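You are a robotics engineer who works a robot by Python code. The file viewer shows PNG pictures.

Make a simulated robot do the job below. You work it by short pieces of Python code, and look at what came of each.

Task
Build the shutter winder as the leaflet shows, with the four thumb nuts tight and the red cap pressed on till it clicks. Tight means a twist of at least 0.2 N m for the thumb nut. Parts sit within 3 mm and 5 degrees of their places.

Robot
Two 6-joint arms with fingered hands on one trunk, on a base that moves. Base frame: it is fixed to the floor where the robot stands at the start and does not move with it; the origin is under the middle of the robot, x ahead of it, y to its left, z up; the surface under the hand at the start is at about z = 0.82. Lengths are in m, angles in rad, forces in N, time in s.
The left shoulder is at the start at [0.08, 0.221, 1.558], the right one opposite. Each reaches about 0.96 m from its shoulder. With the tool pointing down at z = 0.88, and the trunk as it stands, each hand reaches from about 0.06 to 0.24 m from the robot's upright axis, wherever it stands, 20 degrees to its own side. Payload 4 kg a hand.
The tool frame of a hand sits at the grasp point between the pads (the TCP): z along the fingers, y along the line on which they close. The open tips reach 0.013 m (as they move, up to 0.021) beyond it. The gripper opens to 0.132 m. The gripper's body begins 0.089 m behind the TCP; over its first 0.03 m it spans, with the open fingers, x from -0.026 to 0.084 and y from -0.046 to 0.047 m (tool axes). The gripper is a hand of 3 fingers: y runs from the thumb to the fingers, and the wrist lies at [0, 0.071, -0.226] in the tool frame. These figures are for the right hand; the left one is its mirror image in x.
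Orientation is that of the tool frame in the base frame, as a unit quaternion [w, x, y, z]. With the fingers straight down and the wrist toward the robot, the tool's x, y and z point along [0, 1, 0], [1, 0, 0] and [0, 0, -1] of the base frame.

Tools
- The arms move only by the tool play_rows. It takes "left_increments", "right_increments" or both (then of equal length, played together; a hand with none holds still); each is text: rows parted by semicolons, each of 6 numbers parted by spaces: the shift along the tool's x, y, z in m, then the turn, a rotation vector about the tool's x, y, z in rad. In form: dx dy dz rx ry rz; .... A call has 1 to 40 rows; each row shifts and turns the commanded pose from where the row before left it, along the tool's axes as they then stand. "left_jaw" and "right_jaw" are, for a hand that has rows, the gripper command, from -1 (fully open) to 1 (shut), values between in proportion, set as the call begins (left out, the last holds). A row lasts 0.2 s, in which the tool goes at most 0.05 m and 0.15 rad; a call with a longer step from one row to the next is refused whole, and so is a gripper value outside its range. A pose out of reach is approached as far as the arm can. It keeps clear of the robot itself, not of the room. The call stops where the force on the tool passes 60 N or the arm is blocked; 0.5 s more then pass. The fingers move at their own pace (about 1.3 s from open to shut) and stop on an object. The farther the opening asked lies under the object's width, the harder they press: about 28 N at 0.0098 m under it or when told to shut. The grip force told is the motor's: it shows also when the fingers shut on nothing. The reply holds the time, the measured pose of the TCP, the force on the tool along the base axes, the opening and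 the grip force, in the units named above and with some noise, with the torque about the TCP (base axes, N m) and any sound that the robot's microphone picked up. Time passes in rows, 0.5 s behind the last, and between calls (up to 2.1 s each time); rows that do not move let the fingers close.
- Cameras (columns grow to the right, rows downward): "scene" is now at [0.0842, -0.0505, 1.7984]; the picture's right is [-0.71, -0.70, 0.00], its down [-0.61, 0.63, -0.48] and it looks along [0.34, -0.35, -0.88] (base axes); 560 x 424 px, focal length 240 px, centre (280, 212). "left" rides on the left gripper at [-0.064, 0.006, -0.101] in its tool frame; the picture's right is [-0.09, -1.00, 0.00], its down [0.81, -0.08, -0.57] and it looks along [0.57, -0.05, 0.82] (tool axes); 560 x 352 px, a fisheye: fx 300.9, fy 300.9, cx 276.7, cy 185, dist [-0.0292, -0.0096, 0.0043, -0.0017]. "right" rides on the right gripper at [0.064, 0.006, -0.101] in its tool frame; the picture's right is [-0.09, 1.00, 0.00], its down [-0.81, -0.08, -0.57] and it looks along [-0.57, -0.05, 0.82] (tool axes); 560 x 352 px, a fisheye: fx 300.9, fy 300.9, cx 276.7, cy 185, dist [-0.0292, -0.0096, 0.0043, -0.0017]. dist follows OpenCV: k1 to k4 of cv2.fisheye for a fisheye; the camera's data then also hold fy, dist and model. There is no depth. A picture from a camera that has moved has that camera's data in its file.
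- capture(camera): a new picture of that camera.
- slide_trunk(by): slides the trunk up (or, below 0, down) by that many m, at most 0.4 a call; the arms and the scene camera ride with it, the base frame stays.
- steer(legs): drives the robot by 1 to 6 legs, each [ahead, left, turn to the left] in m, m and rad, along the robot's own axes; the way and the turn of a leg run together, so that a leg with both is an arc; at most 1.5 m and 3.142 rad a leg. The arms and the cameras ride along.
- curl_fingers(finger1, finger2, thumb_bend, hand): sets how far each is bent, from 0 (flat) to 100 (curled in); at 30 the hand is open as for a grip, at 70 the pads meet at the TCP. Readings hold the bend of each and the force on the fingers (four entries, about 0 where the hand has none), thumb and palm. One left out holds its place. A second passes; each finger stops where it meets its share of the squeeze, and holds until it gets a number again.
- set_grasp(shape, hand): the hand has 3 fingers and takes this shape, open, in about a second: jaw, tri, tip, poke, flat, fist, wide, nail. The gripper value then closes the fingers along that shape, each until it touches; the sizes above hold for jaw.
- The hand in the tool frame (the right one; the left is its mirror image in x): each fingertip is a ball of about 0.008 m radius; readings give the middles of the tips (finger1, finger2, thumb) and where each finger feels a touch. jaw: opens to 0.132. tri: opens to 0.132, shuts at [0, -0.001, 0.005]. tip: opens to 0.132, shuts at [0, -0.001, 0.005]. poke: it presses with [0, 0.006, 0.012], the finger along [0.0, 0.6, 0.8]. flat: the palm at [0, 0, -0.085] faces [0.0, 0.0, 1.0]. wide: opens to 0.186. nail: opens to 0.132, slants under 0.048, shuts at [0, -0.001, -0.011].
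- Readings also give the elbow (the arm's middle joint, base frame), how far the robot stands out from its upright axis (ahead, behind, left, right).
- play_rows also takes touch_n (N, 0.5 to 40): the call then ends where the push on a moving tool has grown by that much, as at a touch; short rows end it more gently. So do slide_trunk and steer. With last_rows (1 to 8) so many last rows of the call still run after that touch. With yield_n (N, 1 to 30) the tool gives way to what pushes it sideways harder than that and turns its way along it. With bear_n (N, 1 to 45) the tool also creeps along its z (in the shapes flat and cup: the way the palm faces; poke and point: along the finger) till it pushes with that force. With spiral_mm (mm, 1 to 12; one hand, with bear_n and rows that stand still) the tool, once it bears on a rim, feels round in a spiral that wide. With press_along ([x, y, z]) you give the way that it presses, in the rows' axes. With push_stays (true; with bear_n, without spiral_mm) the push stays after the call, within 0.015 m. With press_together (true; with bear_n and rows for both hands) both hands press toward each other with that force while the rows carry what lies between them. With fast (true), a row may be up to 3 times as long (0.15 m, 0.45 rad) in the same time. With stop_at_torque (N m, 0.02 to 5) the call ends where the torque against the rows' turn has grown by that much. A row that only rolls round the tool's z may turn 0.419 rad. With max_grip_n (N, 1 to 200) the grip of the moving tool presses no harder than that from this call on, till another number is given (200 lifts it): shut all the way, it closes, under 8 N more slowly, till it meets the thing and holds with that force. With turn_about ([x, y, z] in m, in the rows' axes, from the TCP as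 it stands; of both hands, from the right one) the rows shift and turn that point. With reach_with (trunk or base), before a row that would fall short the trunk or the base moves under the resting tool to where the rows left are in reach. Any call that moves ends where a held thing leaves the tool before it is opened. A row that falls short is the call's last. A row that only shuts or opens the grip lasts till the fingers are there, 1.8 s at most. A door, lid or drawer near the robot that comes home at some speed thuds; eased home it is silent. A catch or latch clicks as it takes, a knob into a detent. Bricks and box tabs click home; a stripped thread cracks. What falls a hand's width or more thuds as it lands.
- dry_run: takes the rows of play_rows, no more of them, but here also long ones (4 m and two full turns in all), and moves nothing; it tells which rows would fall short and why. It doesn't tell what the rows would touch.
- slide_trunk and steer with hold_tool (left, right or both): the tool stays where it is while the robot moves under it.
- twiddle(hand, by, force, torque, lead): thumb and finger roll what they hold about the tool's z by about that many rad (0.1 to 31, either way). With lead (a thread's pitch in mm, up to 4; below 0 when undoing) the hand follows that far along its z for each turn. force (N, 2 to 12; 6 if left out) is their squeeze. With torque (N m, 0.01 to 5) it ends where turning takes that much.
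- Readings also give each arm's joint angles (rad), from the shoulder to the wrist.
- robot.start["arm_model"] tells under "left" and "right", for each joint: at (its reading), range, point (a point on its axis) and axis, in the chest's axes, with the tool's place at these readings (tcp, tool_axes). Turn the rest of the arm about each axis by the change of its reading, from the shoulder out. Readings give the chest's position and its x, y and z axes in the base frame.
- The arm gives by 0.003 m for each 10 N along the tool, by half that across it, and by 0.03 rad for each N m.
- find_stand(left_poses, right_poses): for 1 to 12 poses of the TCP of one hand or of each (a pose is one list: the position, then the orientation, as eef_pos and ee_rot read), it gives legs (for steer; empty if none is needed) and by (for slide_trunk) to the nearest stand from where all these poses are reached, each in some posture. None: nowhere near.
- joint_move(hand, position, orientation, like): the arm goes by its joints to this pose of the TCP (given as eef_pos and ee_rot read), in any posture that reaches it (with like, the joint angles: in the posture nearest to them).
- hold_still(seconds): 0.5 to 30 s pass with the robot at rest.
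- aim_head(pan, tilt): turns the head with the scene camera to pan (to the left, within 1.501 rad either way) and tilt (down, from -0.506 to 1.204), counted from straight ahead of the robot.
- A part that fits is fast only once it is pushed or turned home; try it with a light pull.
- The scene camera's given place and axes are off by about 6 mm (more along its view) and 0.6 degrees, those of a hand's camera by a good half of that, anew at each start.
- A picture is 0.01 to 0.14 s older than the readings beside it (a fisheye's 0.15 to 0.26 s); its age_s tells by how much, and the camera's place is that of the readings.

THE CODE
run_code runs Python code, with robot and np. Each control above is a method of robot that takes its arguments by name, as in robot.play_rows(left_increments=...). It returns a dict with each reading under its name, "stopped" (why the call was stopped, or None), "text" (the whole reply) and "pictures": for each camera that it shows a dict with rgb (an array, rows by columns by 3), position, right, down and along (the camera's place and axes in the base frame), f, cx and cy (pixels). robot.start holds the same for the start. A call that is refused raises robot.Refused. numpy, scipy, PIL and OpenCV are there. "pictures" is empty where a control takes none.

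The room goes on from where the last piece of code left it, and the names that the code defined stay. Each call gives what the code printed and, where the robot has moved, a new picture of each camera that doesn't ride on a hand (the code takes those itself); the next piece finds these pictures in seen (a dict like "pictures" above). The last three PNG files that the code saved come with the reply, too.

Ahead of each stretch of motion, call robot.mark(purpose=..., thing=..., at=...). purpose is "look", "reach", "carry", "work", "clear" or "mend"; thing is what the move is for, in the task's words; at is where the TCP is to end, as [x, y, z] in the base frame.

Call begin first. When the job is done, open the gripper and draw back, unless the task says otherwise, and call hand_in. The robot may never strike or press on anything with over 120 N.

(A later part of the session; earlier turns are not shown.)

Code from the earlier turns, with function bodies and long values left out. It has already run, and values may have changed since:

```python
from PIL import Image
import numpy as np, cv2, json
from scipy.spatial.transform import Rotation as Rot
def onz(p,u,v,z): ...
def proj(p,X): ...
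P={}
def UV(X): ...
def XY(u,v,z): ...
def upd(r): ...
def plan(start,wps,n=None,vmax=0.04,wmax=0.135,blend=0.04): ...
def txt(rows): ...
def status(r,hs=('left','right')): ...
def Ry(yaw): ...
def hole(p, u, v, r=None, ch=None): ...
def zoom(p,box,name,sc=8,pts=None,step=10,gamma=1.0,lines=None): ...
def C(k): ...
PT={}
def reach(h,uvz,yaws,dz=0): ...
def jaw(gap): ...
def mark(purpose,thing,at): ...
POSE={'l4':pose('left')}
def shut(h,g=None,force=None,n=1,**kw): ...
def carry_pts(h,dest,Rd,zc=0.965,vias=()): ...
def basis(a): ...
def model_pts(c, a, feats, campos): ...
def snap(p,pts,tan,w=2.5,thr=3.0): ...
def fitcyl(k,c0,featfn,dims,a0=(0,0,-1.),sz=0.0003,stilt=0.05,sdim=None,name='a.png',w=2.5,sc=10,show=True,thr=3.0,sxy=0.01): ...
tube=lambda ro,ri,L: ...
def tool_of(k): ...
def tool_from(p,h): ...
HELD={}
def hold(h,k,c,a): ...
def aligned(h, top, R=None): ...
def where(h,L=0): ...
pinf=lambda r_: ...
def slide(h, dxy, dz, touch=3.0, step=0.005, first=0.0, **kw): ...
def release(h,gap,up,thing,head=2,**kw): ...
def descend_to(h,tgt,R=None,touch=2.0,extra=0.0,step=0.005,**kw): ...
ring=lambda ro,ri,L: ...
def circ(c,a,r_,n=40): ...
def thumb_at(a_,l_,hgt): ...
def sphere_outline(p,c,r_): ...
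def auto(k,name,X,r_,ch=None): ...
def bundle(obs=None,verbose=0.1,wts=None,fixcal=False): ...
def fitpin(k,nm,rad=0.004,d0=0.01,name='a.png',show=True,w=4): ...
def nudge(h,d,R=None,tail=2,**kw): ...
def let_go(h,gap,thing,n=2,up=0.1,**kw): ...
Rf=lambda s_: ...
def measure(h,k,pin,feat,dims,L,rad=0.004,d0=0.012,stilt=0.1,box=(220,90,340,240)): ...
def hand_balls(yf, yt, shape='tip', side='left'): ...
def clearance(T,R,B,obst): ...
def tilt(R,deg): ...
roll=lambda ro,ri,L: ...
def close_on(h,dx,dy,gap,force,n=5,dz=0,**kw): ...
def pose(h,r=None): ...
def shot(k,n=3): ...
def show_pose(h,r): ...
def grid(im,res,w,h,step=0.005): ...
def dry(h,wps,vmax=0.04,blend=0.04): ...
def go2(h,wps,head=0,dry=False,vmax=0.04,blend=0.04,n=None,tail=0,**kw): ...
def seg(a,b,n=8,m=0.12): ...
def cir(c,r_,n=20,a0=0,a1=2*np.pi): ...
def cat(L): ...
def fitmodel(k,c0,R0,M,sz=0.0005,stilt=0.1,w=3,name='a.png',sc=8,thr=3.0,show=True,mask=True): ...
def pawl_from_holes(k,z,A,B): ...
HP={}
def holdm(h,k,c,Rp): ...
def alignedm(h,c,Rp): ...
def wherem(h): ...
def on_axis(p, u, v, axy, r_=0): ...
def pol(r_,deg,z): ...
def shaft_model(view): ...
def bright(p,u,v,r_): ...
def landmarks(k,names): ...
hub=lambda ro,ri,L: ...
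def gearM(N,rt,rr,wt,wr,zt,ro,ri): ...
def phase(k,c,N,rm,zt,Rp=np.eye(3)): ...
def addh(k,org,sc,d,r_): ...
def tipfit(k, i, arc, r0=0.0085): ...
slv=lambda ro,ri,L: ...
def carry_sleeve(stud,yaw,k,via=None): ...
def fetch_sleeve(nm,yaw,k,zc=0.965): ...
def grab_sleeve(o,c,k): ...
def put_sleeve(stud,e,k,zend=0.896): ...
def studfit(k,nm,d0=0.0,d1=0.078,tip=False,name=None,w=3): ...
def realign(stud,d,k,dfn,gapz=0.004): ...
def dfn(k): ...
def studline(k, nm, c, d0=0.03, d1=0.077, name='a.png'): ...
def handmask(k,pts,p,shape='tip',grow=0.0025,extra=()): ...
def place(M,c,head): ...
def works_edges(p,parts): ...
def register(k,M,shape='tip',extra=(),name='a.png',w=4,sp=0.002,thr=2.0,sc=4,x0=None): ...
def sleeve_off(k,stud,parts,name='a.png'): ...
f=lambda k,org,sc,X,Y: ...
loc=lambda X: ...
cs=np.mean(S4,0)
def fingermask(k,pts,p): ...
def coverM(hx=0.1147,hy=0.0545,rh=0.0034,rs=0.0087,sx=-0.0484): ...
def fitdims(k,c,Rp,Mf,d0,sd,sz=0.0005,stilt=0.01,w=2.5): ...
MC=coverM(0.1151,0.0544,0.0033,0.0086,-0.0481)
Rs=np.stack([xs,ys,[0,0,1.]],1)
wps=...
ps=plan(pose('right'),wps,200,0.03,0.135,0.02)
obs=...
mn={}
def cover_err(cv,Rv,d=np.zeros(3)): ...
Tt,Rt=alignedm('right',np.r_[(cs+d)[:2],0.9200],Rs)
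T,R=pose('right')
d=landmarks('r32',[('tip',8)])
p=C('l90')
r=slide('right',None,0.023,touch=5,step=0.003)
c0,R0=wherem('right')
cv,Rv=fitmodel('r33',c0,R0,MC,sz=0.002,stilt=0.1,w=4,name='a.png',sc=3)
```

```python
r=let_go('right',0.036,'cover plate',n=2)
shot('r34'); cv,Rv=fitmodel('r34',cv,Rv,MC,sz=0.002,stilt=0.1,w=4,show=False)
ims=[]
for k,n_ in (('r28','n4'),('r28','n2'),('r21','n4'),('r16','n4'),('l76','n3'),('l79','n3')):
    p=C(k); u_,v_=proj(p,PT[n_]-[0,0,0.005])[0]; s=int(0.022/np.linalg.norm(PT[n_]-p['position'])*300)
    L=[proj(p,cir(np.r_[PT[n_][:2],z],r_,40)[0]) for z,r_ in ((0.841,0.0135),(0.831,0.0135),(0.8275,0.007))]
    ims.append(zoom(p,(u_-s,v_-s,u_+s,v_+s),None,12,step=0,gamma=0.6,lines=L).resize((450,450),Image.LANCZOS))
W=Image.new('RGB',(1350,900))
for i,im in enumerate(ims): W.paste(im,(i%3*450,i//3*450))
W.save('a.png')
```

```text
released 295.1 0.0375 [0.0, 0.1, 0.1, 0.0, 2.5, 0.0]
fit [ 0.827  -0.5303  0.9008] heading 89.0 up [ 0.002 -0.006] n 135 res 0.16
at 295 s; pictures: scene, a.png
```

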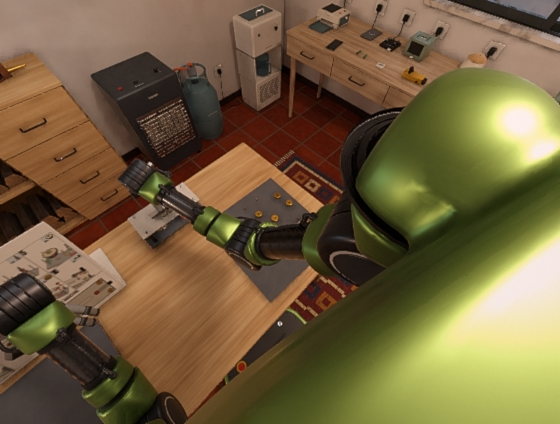

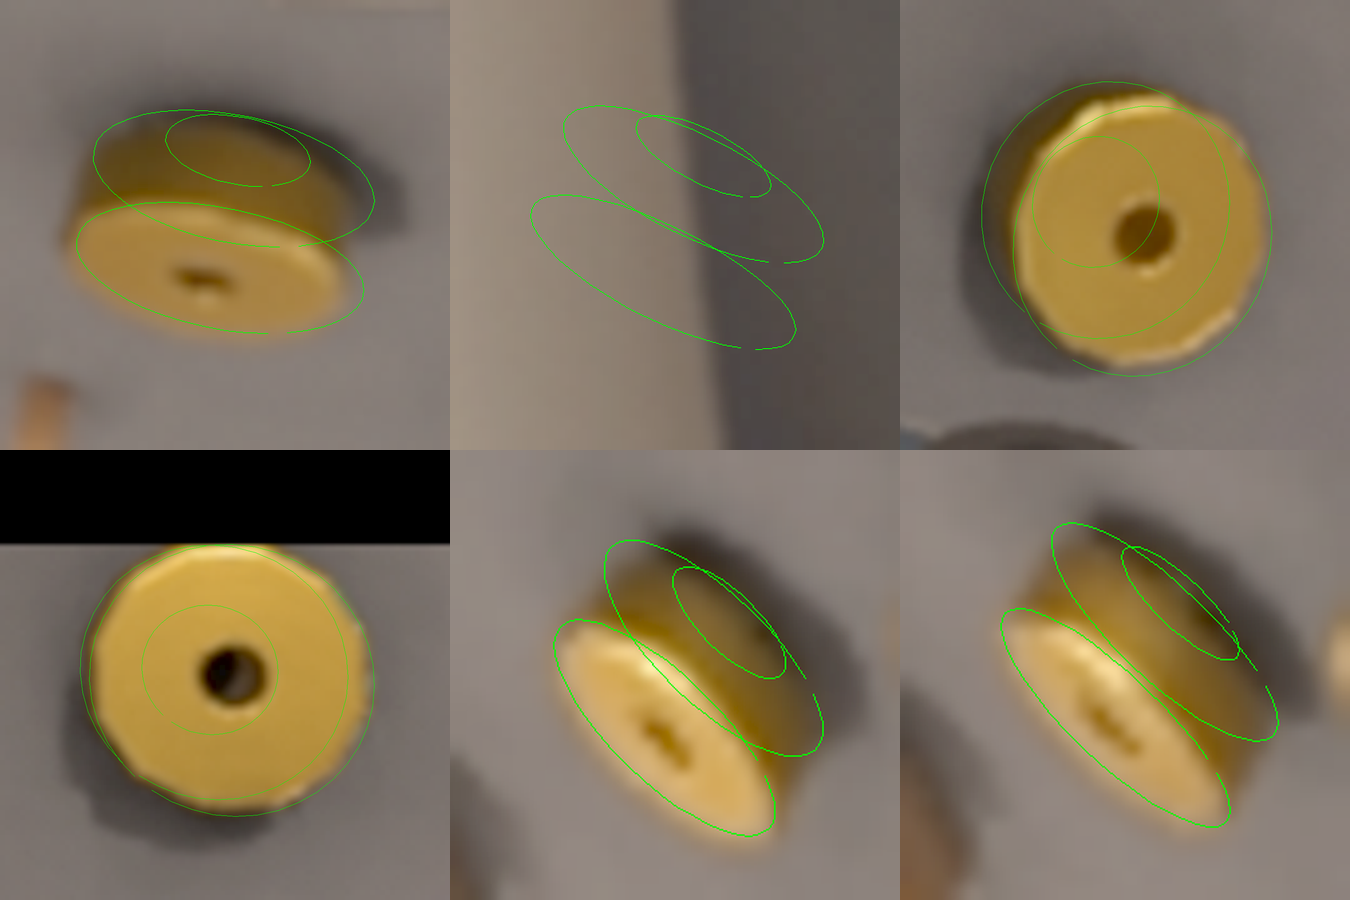

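```python
nutf=lambda ro,ri,L:[('full',0,ri),('far',0.0007,ro),('near',L,ro)]
dN=np.array([0.013,0.0029,0.0085])
def fetch_nut(nm,yaw,k,zc=0.965,via=(0.73,-0.66)):
    T,R=pose('right'); Rk=Ry(yaw); Tk=np.r_[PT[nm][:2],0.8465]-Rk@np.array([0,0.002,0])
    mark('reach','thumb nut',Tk-[0,0,0.003])
    Rm=Rot.from_rotvec(0.5*Rot.from_matrix(Rk@R.T).as_rotvec()).as_matrix()@R
    r=go2('right',[(np.r_[T[:2],zc],R),(XY(*via,zc-0.005),Rm),(np.r_[Tk[:2],0.89],Rk),(Tk,Rk)],blend=0.025,tail=3,right_jaw=jaw(0.042))
    shot(k); u_,v_=proj(C(k),PT[nm])[0]; u_,v_=hole(P[k],u_,v_,14); c0=onz(C(k),u_,v_,0.841)
    c,a,dd=fitcyl(k,c0,nutf,dN,sz=0.0003,stilt=0.001,sdim=[0.001,0.0005,0.002],w=3,name='b.png',thr=1.0,sc=8)
    T,R=pose('right'); o=R.T@(c-T); print('in tool',np.round(o*1000,1)); zoom(P[k],(0,0,560,352),'a.png',2,gamma=0.7); return c,o
c,o=fetch_nut('n4',128,'r35')
```

```text
t 298.6 stopped None
right uvz [ 0.5996 -0.7751  0.8483] yaw 128.1 tilt [-0.005 -0.004] F [-0.5, 1.0, 0.1] T [-0.02, 0.03, 0.01] gap 0.0404 gf 0.1
  err mm [ 0.6 -2.1  1.8] maxerr 0.0000 minmargin 0.13(end 0.63) elbow zmin 1.034 qend [ 0.15 -0.12  0.    1.91 -0.46 -1.28 -2.37]
fit top [ 0.5993 -0.771   0.841 ] axis [0. 0.] dims [13.25  3.06  9.  ] n 73 rms 0.22
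in tool [-2.4  3.4  7.3]
at 299 s; pictures: scene, b.png, a.png
```

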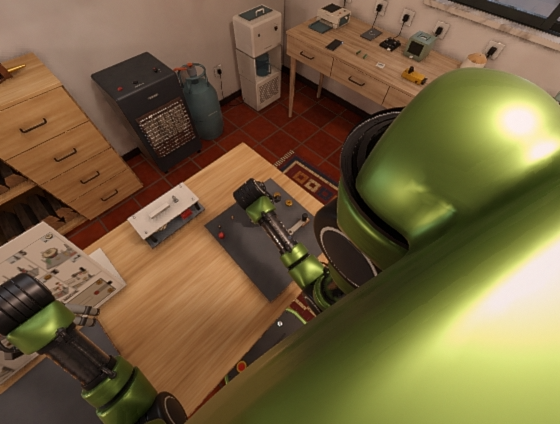

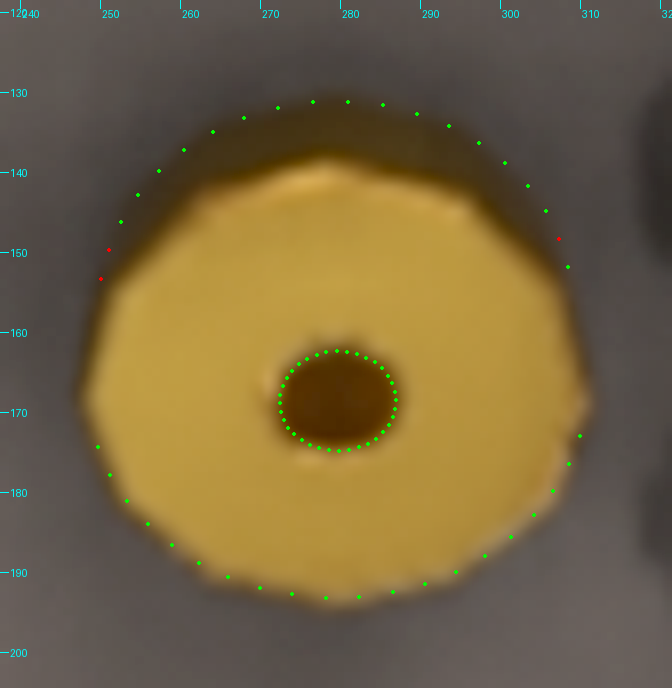

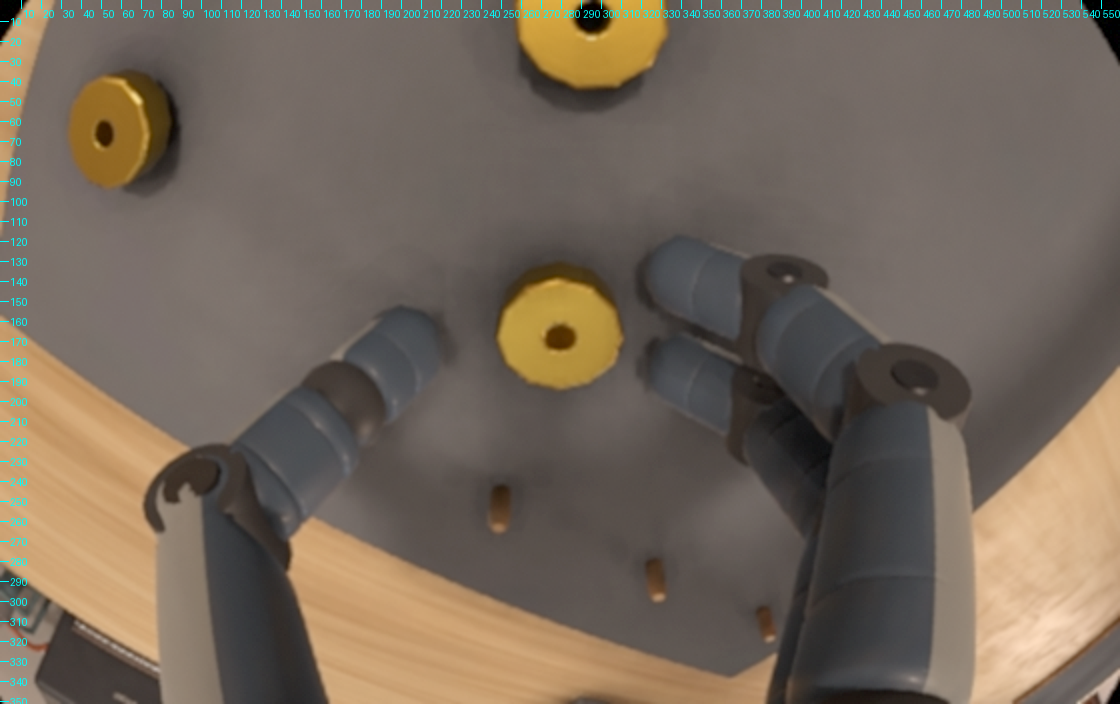

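```python
dN=np.array([0.01325,0.00305,0.009])
def grab_nut(o,c,k):
    dz=o[2]-0.0012
    rows=[np.array([o[0]+0.0004,o[1]-0.002,dz-0.003,0,0,0])]+[np.array([0,0,0.0015,0,0,0])]*3
    r=upd(robot.play_rows(right_increments=txt(rows),touch_n=1.5)); status(r,('right',))
    r=close_on('right',0,0,0.012,12,n=4)
    shot(k); c,a,_=fitcyl(k,c,nutf,dN,sz=0.0003,stilt=0.05,w=4,name='b.png',thr=1.0,sc=8); hold('right',k,c,a); zoom(P[k],(180,90,380,250),'a.png',5,gamma=0.8); return r
r=grab_nut(o,c,'r36')
```

```text
t 300.1 stopped stopped in row 4 (right hand): the force on the tool changed by as much as was asked; the commanded pose now lies on the row's line, as far along as the tool got
right uvz [ 0.5994 -0.7727  0.8427] yaw 128.2 tilt [-0.007 -0.008] F [-0.6, -0.5, 0.3] T [0.0, -0.01, 0.02] gap 0.0407 gf 0.0
t 301.9 stopped None
right uvz [ 0.5977 -0.7737  0.8439] yaw 128.1 tilt [-0.008 -0.006] F [0.7, 0.2, -1.3] T [0.02, -0.02, 0.02] gap 0.0206 gf 12.2
[[0.0119, 0.0165, 0.0054], [-0.0117, 0.0167, 0.0044], [-0.0004, -0.0176, 0.0035]] [[0.0074, 0.0117, 0.0054], [-0.0071, 0.0148, 0.0042], [-0.0015, -0.0093, 0.003]] [5.7, 4.6, 0.1, 0.0, 9.1, 0.0]
fit top [ 0.5972 -0.7705  0.8411] axis [0.03  0.001] dims [13.25  3.05  9.  ] n 54 rms 0.25
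in hand (array([-0.0016,  0.0028,  0.0028]), array([-0.0292, -0.0173,  0.9994]))
at 302 s; pictures: scene, b.png, a.png
```

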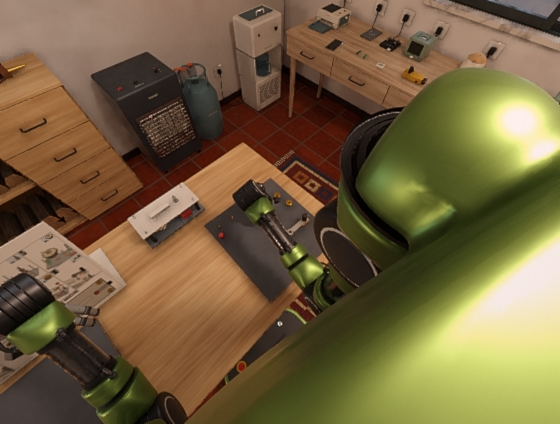

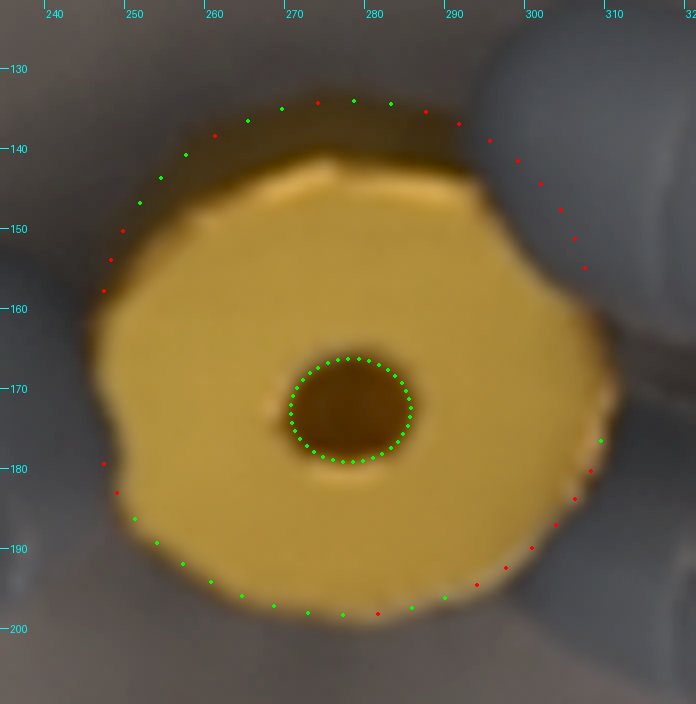

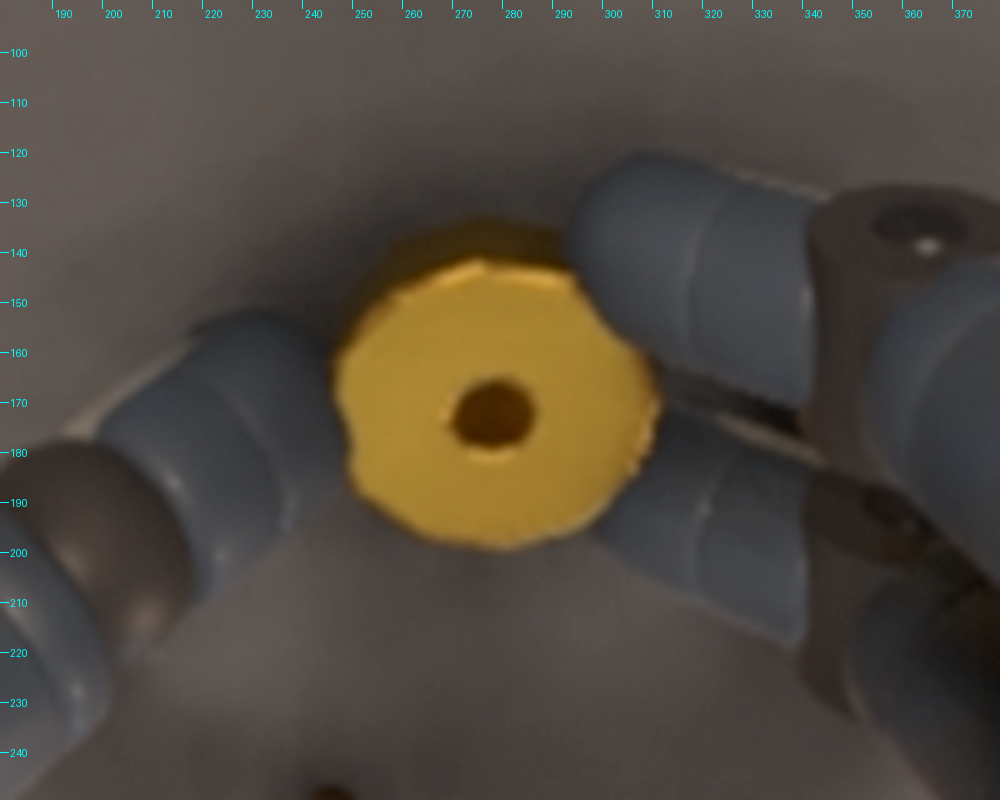

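```python
mark('carry','thumb nut',PT['sFL_t']+[0,0,0.014])
T,R=pose('right'); r=go2('right',[(T+[0,0,0.025],R)],vmax=0.012,tail=2)
print(r['right_fingertips'],r.get('right_touch'),r['right_finger forces'])
shot('r37'); c0,a0=where('right'); c,a,_=fitcyl('r37',c0,nutf,dN,a0=a0,sz=0.001,stilt=0.1,w=4,name='b.png',thr=1.0,sc=8); hold('right','r37',c,a); zoom(P['r37'],(180,90,380,250),'a.png',5,gamma=0.8)
```

```text
t 303.0 stopped None
right uvz [ 0.5978 -0.773   0.8669] yaw 128.1 tilt [-0.009 -0.004] F [0.0, -0.3, -0.4] T [0.01, -0.01, -0.03] gap 0.0206 gf 11.3
  err mm [ 0.1  0.6 -2. ] maxerr 0.0000 minmargin 0.59(end 0.59) elbow zmin 1.032 qend [ 0.15 -0.11  0.    1.97 -0.46 -1.34 -2.41]
[[0.0119, 0.0165, 0.0054], [-0.0117, 0.0167, 0.0044], [-0.0004, -0.0176, 0.0035]] [[0.0081, 0.0122, 0.0048], [-0.007, 0.0134, 0.0044], [-0.0009, -0.0101, 0.0037]] [5.7, 4.4, 0.0, 0.1, 9.2, 0.1]
fit top [ 0.597  -0.7701  0.8646] axis [ 0.032 -0.027] dims [13.25  3.05  9.  ] n 56 rms 0.19
in hand (array([-0.0012,  0.0028,  0.0023]), array([-0.0126, -0.0404,  0.9991]))
at 303 s; pictures: scene, b.png, a.png
```

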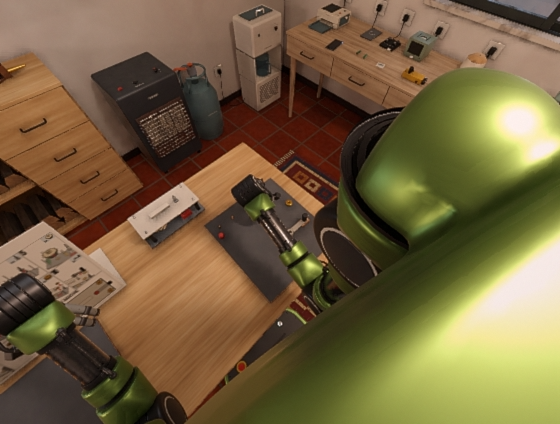

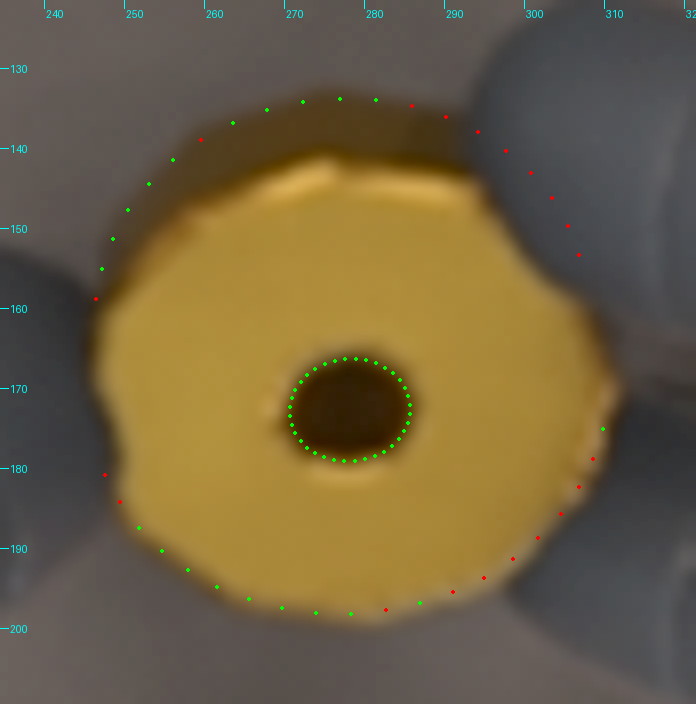

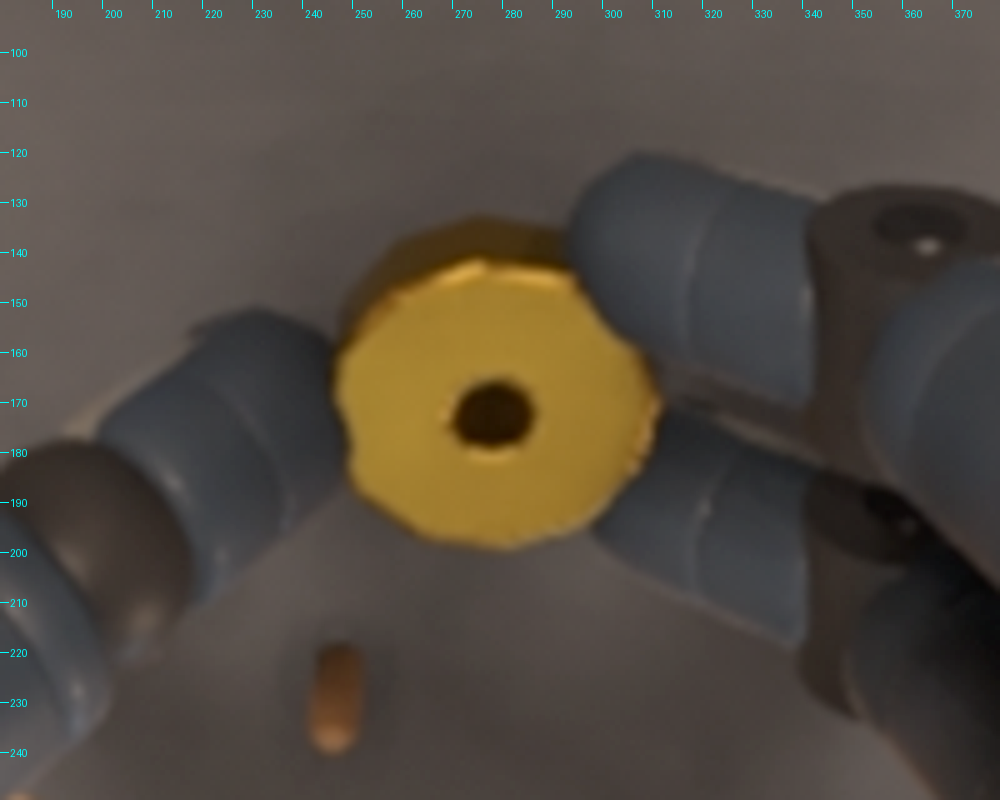

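```python
HN=0.0135
HELD['right']=(np.array([-0.0009,0.0028,0.0018]),POSE['r36'][1].T@np.array([0,0,-1.]))
CV=np.r_[cs[:2],0.9005]
def carry_nut(stud,yaw,k,via,zc=0.966):
    T,R=pose('right'); Tt,Rt=aligned('right',PT[stud+'_t']+[0,0,HN+0.007],Ry(yaw))
    Rm=Rot.from_rotvec(0.5*Rot.from_matrix(Rt@R.T).as_rotvec()).as_matrix()@R
    wps=[(np.r_[T[:2],max(T[2]+0.01,0.885)],R),(XY(*via,zc-0.006),Rm),(np.r_[Tt[:2],zc],Rt),(Tt,Rt)]
    mark('carry','thumb nut',Tt-[0,0,0.007])
    r=go2('right',wps,vmax=0.032,blend=0.018,tail=3); print(r['right_fingertips'],r['right_finger forces'])
    shot(k); zoom(P[k],(0,0,560,352),'a.png',2,gamma=0.8)
def nut_off(k,stud,show=True):
    T,R=POSE[k]; ch,ah=HELD['right']; c,a,_=fitcyl(k,T+R@ch,nutf,dN,a0=R@ah,sz=0.0002,stilt=0.01,w=3,thr=1.0,name='b.png',sc=8,show=show)
    M=(CV+MC[0]@Rs.T,MC[1]@Rs.T); keep=np.r_[np.ones(210,bool),np.zeros(64,bool)]; M=(M[0][keep],M[1][keep])
    M=cat([M]+[model_pts(PT[n_+'_t'],np.array([0,0,-1.]),[('side',0.001,0.009,0.003),('far',0.0005,0.003)],C(k)['position'])[:2] for n_ in FREE if n_!=stud])
    x=register(k,M,extra=[(c+a*0.0045,0.0135)],name='c.png' if show else None,sc=3)
    e=PT[stud+'_t']-(c+a*HN+x); print('  stud-bottom',np.round(UV(e)*1000,1),'tool',np.round(R.T@e*1000,1),'top in tool',np.round(R.T@(c-T)*1000,1)); return e
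FREE=['sNL','sFL','sNR','sFR']
carry_nut('sFL',150,'r38',(0.72,-0.60))
e=nut_off('r38','sFL')
```

```text
t 308.1 stopped None
right uvz [ 0.8733 -0.438   0.9335] yaw 150.2 tilt [-0.002 -0.001] F [-0.2, 0.5, -1.2] T [-0.01, -0.02, -0.01] gap 0.0201 gf 12.1
  err mm [ 1.1  1.5 -0.5] maxerr 0.0000 minmargin 0.40(end 0.77) elbow zmin 1.032 qend [-0.43  0.81  0.    0.82 -0.57 -1.23 -2.11]
[[0.0119, 0.0165, 0.0054], [-0.0127, 0.0178, 0.0038], [-0.0004, -0.0176, 0.0035]] [6.2, 4.5, 0.0, 0.0, 9.3, 0.0]
fit top [ 0.8714 -0.436   0.9317] axis [0.001 0.002] dims [13.25  3.05  9.  ] n 62 rms 0.26
r38 camera shift [ 1.3 -1.8  0.9] sd [0.04 0.07 0.09] n 81 res 0.1
  stud-bottom [-2.4  0.4 -7.4] tool [0.8 2.3 7.4] top in tool [-0.8  2.6  1.8]
at 308 s; pictures: scene, a.png, b.png, c.png
```

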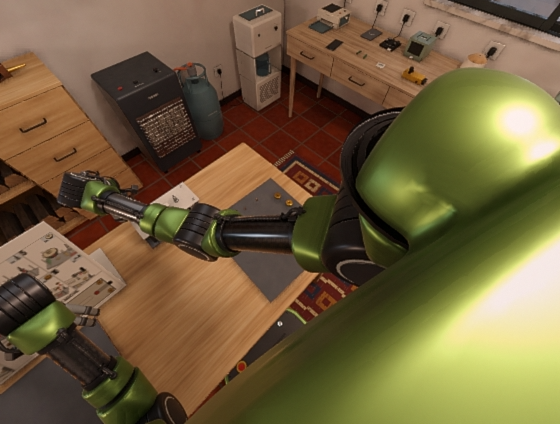

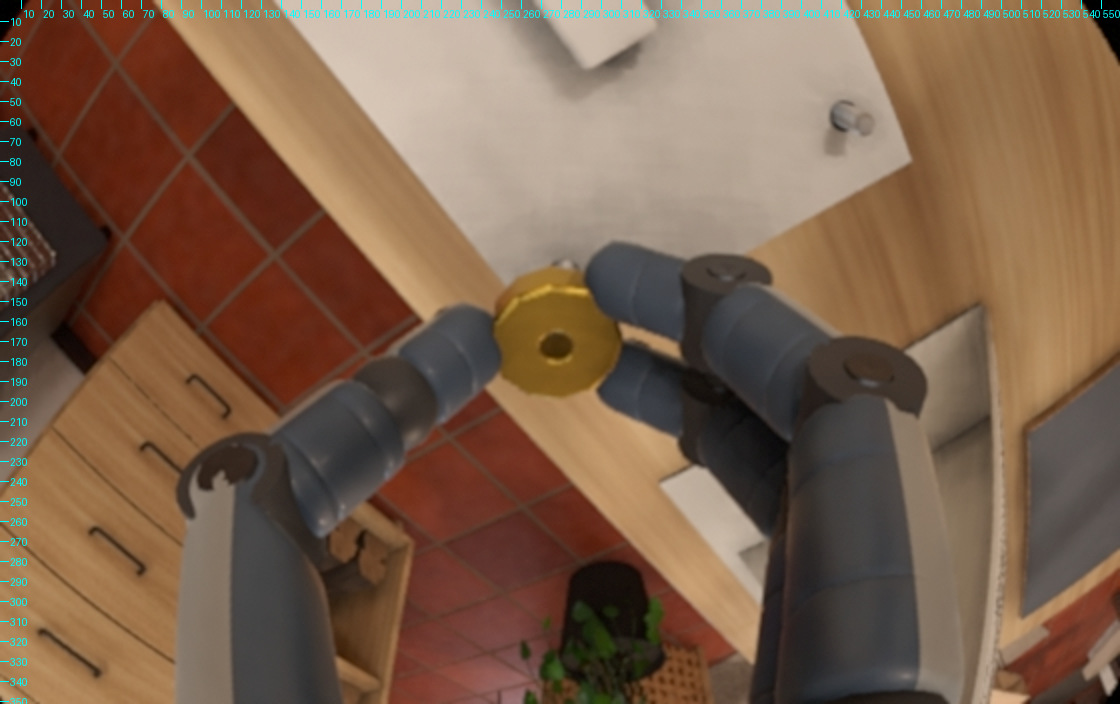

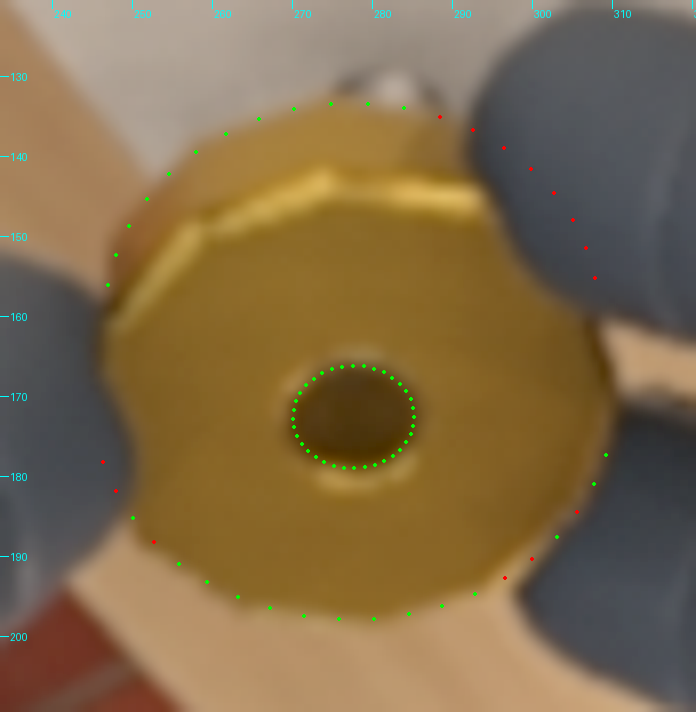

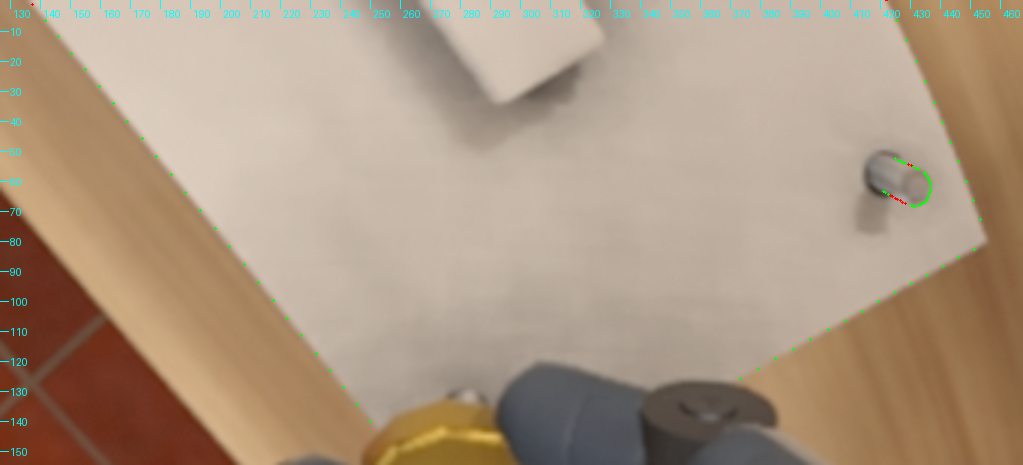

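```python
r=nudge('right',e+[0,0,0.003],tail=3)
shot('r39'); e=nut_off('r39','sFL')
shot('l92'); zoom(P['l92'],(235,305,305,352),'a.png',14,gamma=0.8)
```

```text
t 309.0 None asked [-2.4  0.4 -4.4] moved [-2.1  0.  -1.6] F [1.1, -0.4, -0.2]
fit top [ 0.8693 -0.436   0.9301] axis [0.001 0.002] dims [13.25  3.05  9.  ] n 63 rms 0.28
r39 camera shift [ 0.9 -1.6 -0.1] sd [0.04 0.08 0.08] n 80 res 0.12
  stud-bottom [-0.   0.3 -4.9] tool [-0.3  0.2  4.9] top in tool [-0.8  2.6  1.8]
at 309 s; pictures: scene, b.png, c.png, a.png
```

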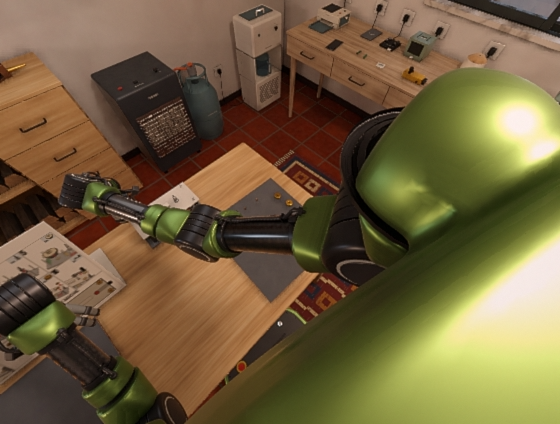

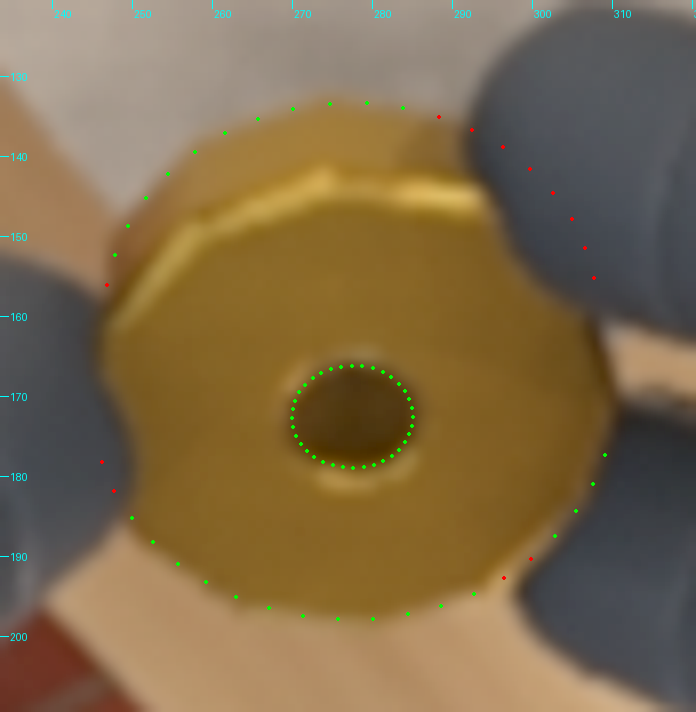

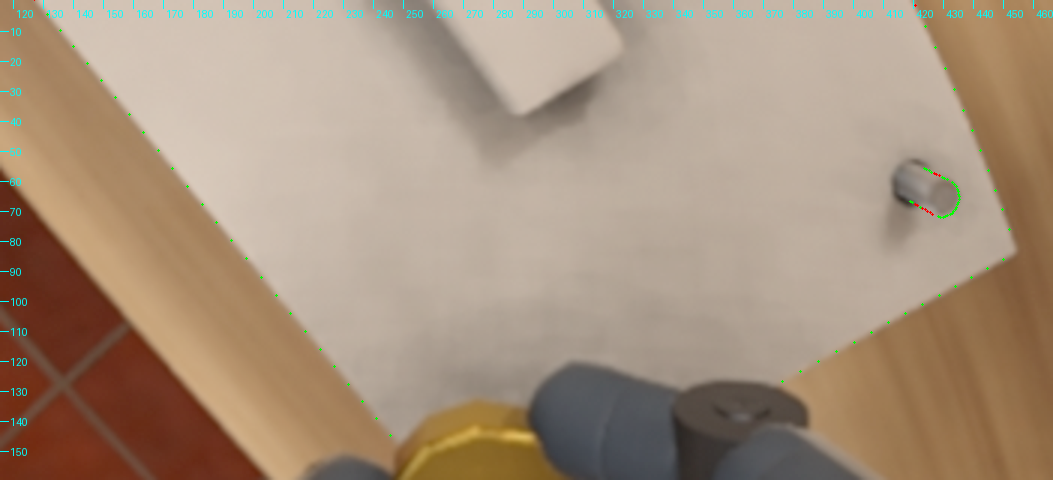

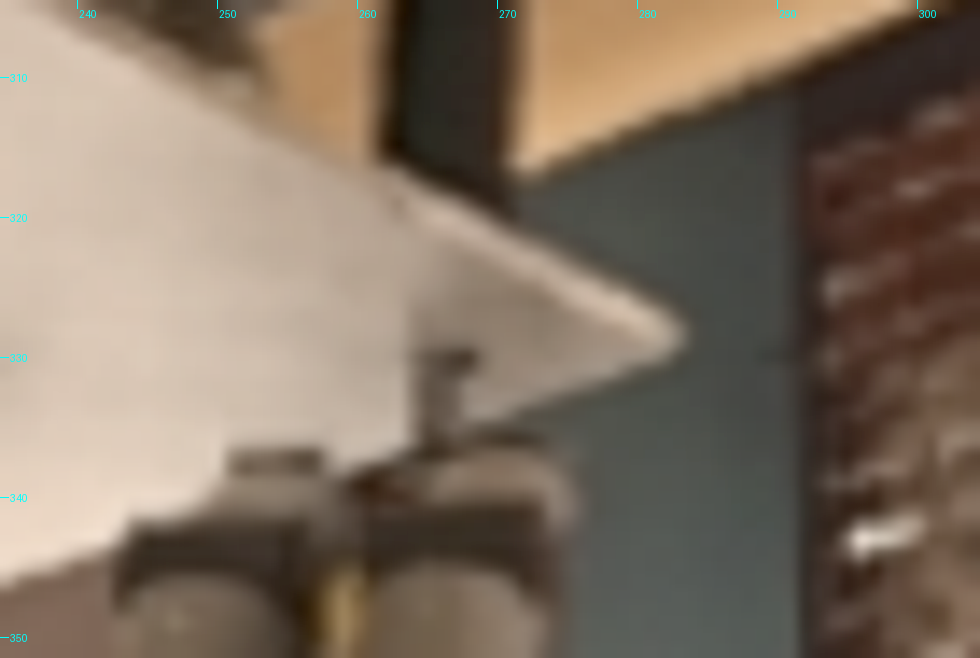

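```python
r=slide('right',None,0.011,touch=2.5,step=0.0015)
print(r['text'][:900])
shot('r40'); e=nut_off('r40','sFL')
```

```text
t 310.7 stopped stopped in row 6 (right hand): the force on the tool changed by as much as was asked; the commanded pose now lies on the row's line, as far along as the tool got
right uvz [ 0.8707 -0.439   0.9267] yaw 150.2 tilt [-0.002 -0.001] F [0.2, -0.7, 0.1] T [0.02, 0.0, 0.01] gap 0.0201 gf 11.9
moved [-0.5331 -1.0079 -5.2   ]
t: 310.7
left_eef_pos: [0.5928, -0.3085, 1.0031]
left_ee_rot: [0.003, 0.876, -0.483, -0.003]
left_ft_force: [-0.5, -0.3, -0.1]
left_torque: [0.01, 0.03, -0.04]
left_finger_gap: 0.0709
left_finger_force: 0.1
left_shape: tip
left_bend: [48.0, 48.0, 48.0]
left_finger forces: [0.0, 0.0, 0.1, 0.1, 0.1, 0.1]
left_fingertips: [[-0.0116, 0.0443, 0.005], [0.0118, 0.0437, 0.0057], [-0.0002, -0.045, 0.0039]]
left_joint angles: [-0.063, 0.091, 0.0, 2.199, -0.499, -1.744, -2.564]
left_elbow: [0.2573, -0.2921, 1.0358]
right_eef_pos: [0.7812, -0.5835, 0.9267]
right_ee_rot: [-0.001, -0.424, 0.906, 0.0]
right_ft_force: [0.2, -0.7, 0.1]
right_torque: [0.02, 0.0, 0.01]
right_finger_gap: 0.0201
right_finger_force: 11.9
right_shape: tip
right_bend: [65.0, 65.0, 64.0]
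right_finger forces: [6.1, 4.6, 0.0, 0.0, 9.4, 0.0]
right_fingertips: [[0.0119, 0.0165, 0.0054], [-0.0127, 0.0178, 0.0038], [-0.0004, -0.0176, 
fit top [ 0.8688 -0.437   0.9249] axis [0.002 0.005] dims [13.25  3.05  9.  ] n 62 rms 0.2
r40 camera shift [ 1.  -0.7 -0.4] sd [0.04 0.08 0.08] n 81 res 0.14
  stud-bottom [0.4 0.3 0.7] tool [-0.4 -0.2 -0.7] top in tool [-0.8  2.6  1.8]
at 311 s; pictures: scene, b.png, c.png
```

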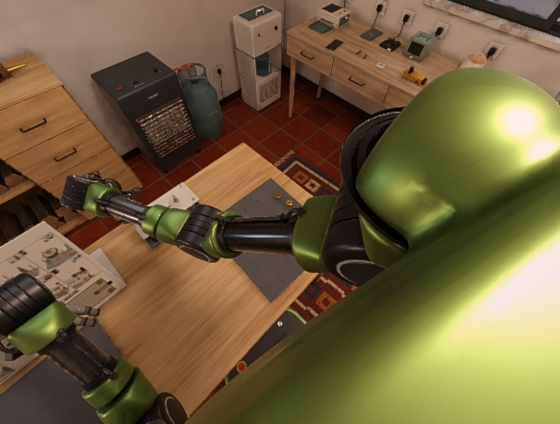

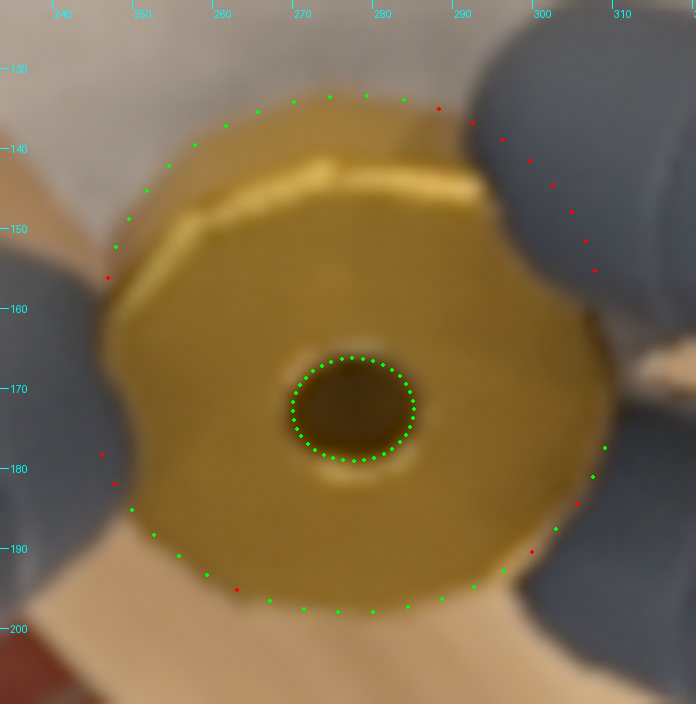

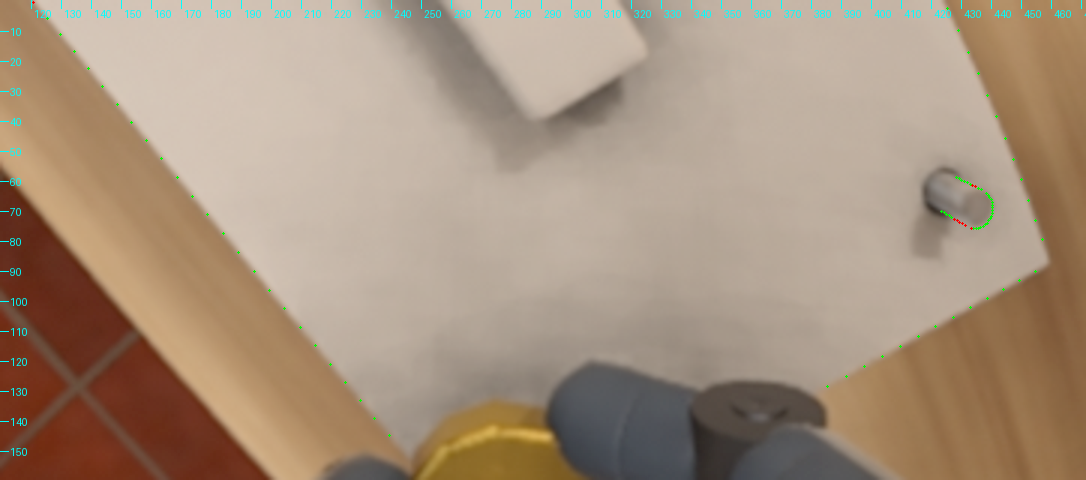

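```python
T,R=pose('right'); mark('work','thumb nut',np.r_[T[:2],0.916])
r=upd(robot.play_rows(right_increments=txt([np.zeros(6)]),bear_n=3)); status(r,('right',))
r=upd(robot.twiddle(hand='right',by=6.3,lead=2.0,force=6,torque=0.1)); print(r['text'][:400]); print({k:v for k,v in r.items() if k not in ('text','pictures') and not k.startswith('left')}); status(r,('right',))
shot('r41'); zoom(P['r41'],(180,90,380,250),'a.png',5,gamma=0.8)
def nut_z(k,stud,show=True):
    M=(CV+MC[0]@Rs.T,MC[1]@Rs.T); M=(M[0][:210],M[1][:210]); T,R=POSE[k]
    x=register(k,M,extra=[(np.r_[PT[stud+'_t'][:2],T[2]-0.006],0.015)],name=None)
    p=C(k); u_,v_=proj(p,np.r_[PT[stud+'_t'][:2],T[2]-0.001]-x)[0]
    best=None
    for z in np.arange(0.911,0.928,0.0005):
        c=np.r_[PT[stud+'_t'][:2],z]-x; pts,tan,_=model_pts(c,np.array([0,0,-1.]),nutf(*dN),p['position']); E,nr,ok=snap(p,pts,tan,1.25,2.0); ok&=~fingermask(k,pts,p)
        if best is None or ok.sum()>best[0]: best=(ok.sum(),c)
    c,a,_=fitcyl(k,best[1],nutf,dN,sz=0.003,stilt=0.003,w=2,thr=1.0,name='b.png',sc=8,show=show,sxy=0.0001)
    print('  nut top z %.4f (seat 0.9140)'%(c[2]+x[2]),'hand z %.4f'%(T[2]+x[2]),'in tool',np.round(R.T@(c-T)*1000,1)); return c+x
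c=nut_z('r41','sFL')
```

```text
t 311.2 stopped None
right uvz [ 0.8733 -0.4396  0.9258] yaw 150.2 tilt [-0.002 -0.001] F [-0.7, -0.2, 0.2] T [0.0, 0.0, 0.01] gap 0.0201 gf 12.1
t: 313.8
left_eef_pos: [0.5927, -0.3083, 1.0031]
left_ee_rot: [0.003, 0.876, -0.483, -0.003]
left_ft_force: [0.1, 0.3, 0.9]
left_mean force: [0.02, -0.11, -0.13]
left_torque: [-0.01, -0.04, -0.01]
left_finger_gap: 0.0709
left_finger_force: 0.0
left_shape: tip
left_bend: [48.0, 48.0, 48.0]
left_finger forces: [0.1, 0.0, 0.0, 0.1, 0.1, 0.1]
left_fingertips: [[-0.0116, 0.0443, 0.005], [0.0118, 0.0437
{'stopped': 'the arm has no room for the strokes', 't': 313.8, 'right_eef_pos': [0.781, -0.5838, 0.9255], 'right_ee_rot': [-0.001, -0.424, 0.906, 0.0], 'right_ft_force': [0.6, 0.8, -0.6], 'right_mean force': [-0.08, 0.77, -0.2], 'right_torque': [-0.02, 0.0, -0.01], 'right_finger_gap': 0.0196, 'right_finger_force': 5.9, 'right_shape': 'tip', 'right_bend': [64.0, 64.0, 64.0], 'right_finger forces': [2.8, 3.3, 0.0, 0.0, 4.0, 0.0], 'right_fingertips': [[0.0119, 0.0165, 0.0054], [-0.0124, 0.0181, 0.0043], [-0.0004, -0.0176, 0.0035]], 'right_touch': [[0.0082, 0.0112, 0.0046], [-0.0071, 0.0145, 0.005], [-0.0014, -0.0095, 0.0045]], 'right_joint angles': [-0.429, 0.792, 0.0, 0.843, -0.572, -1.234, -2.112], 'right_elbow': [0.3883, -0.6395, 1.1684], 'trunk travel left (down, up)': [-0.657, 0.183], 'robot x, y, heading': [0.0648, -0.4783, -0.18], 'stands out': [0.783, 0.29, 0.331, 0.295], 'chest position': [0.0739, -0.4591, 1.4069], 'chest axes': [[0.9835, -0.1808, -0.0029], [0.1807, 0.9834, -0.0142], [0.0054, 0.0134, 0.9999]], 'head pan, tilt': [-0.796, 1.063], 'fingers rolled': 0.0, 'strokes': 0}
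t 313.8 stopped the arm has no room for the strokes
right uvz [ 0.8705 -0.4393  0.9255] yaw 150.2 tilt [-0.002 -0.001] F [0.6, 0.8, -0.6] T [-0.02, 0.0, -0.01] gap 0.0196 gf 5.9
  > fingers rolled: 0.0
r41 camera shift [ 1.6 -0.7  0.6] sd [0.05 0.08 0.09] n 49 res 0.07
fit top [ 0.8688 -0.4368  0.9224] axis [ 0. -0.] dims [13.25  3.05  9.  ] n 59 rms 0.19
  nut top z 0.9231 (seat 0.9140) hand z 0.9261 in tool [-1.3  2.8  3.1]
at 314 s; pictures: scene, a.png, b.png
```

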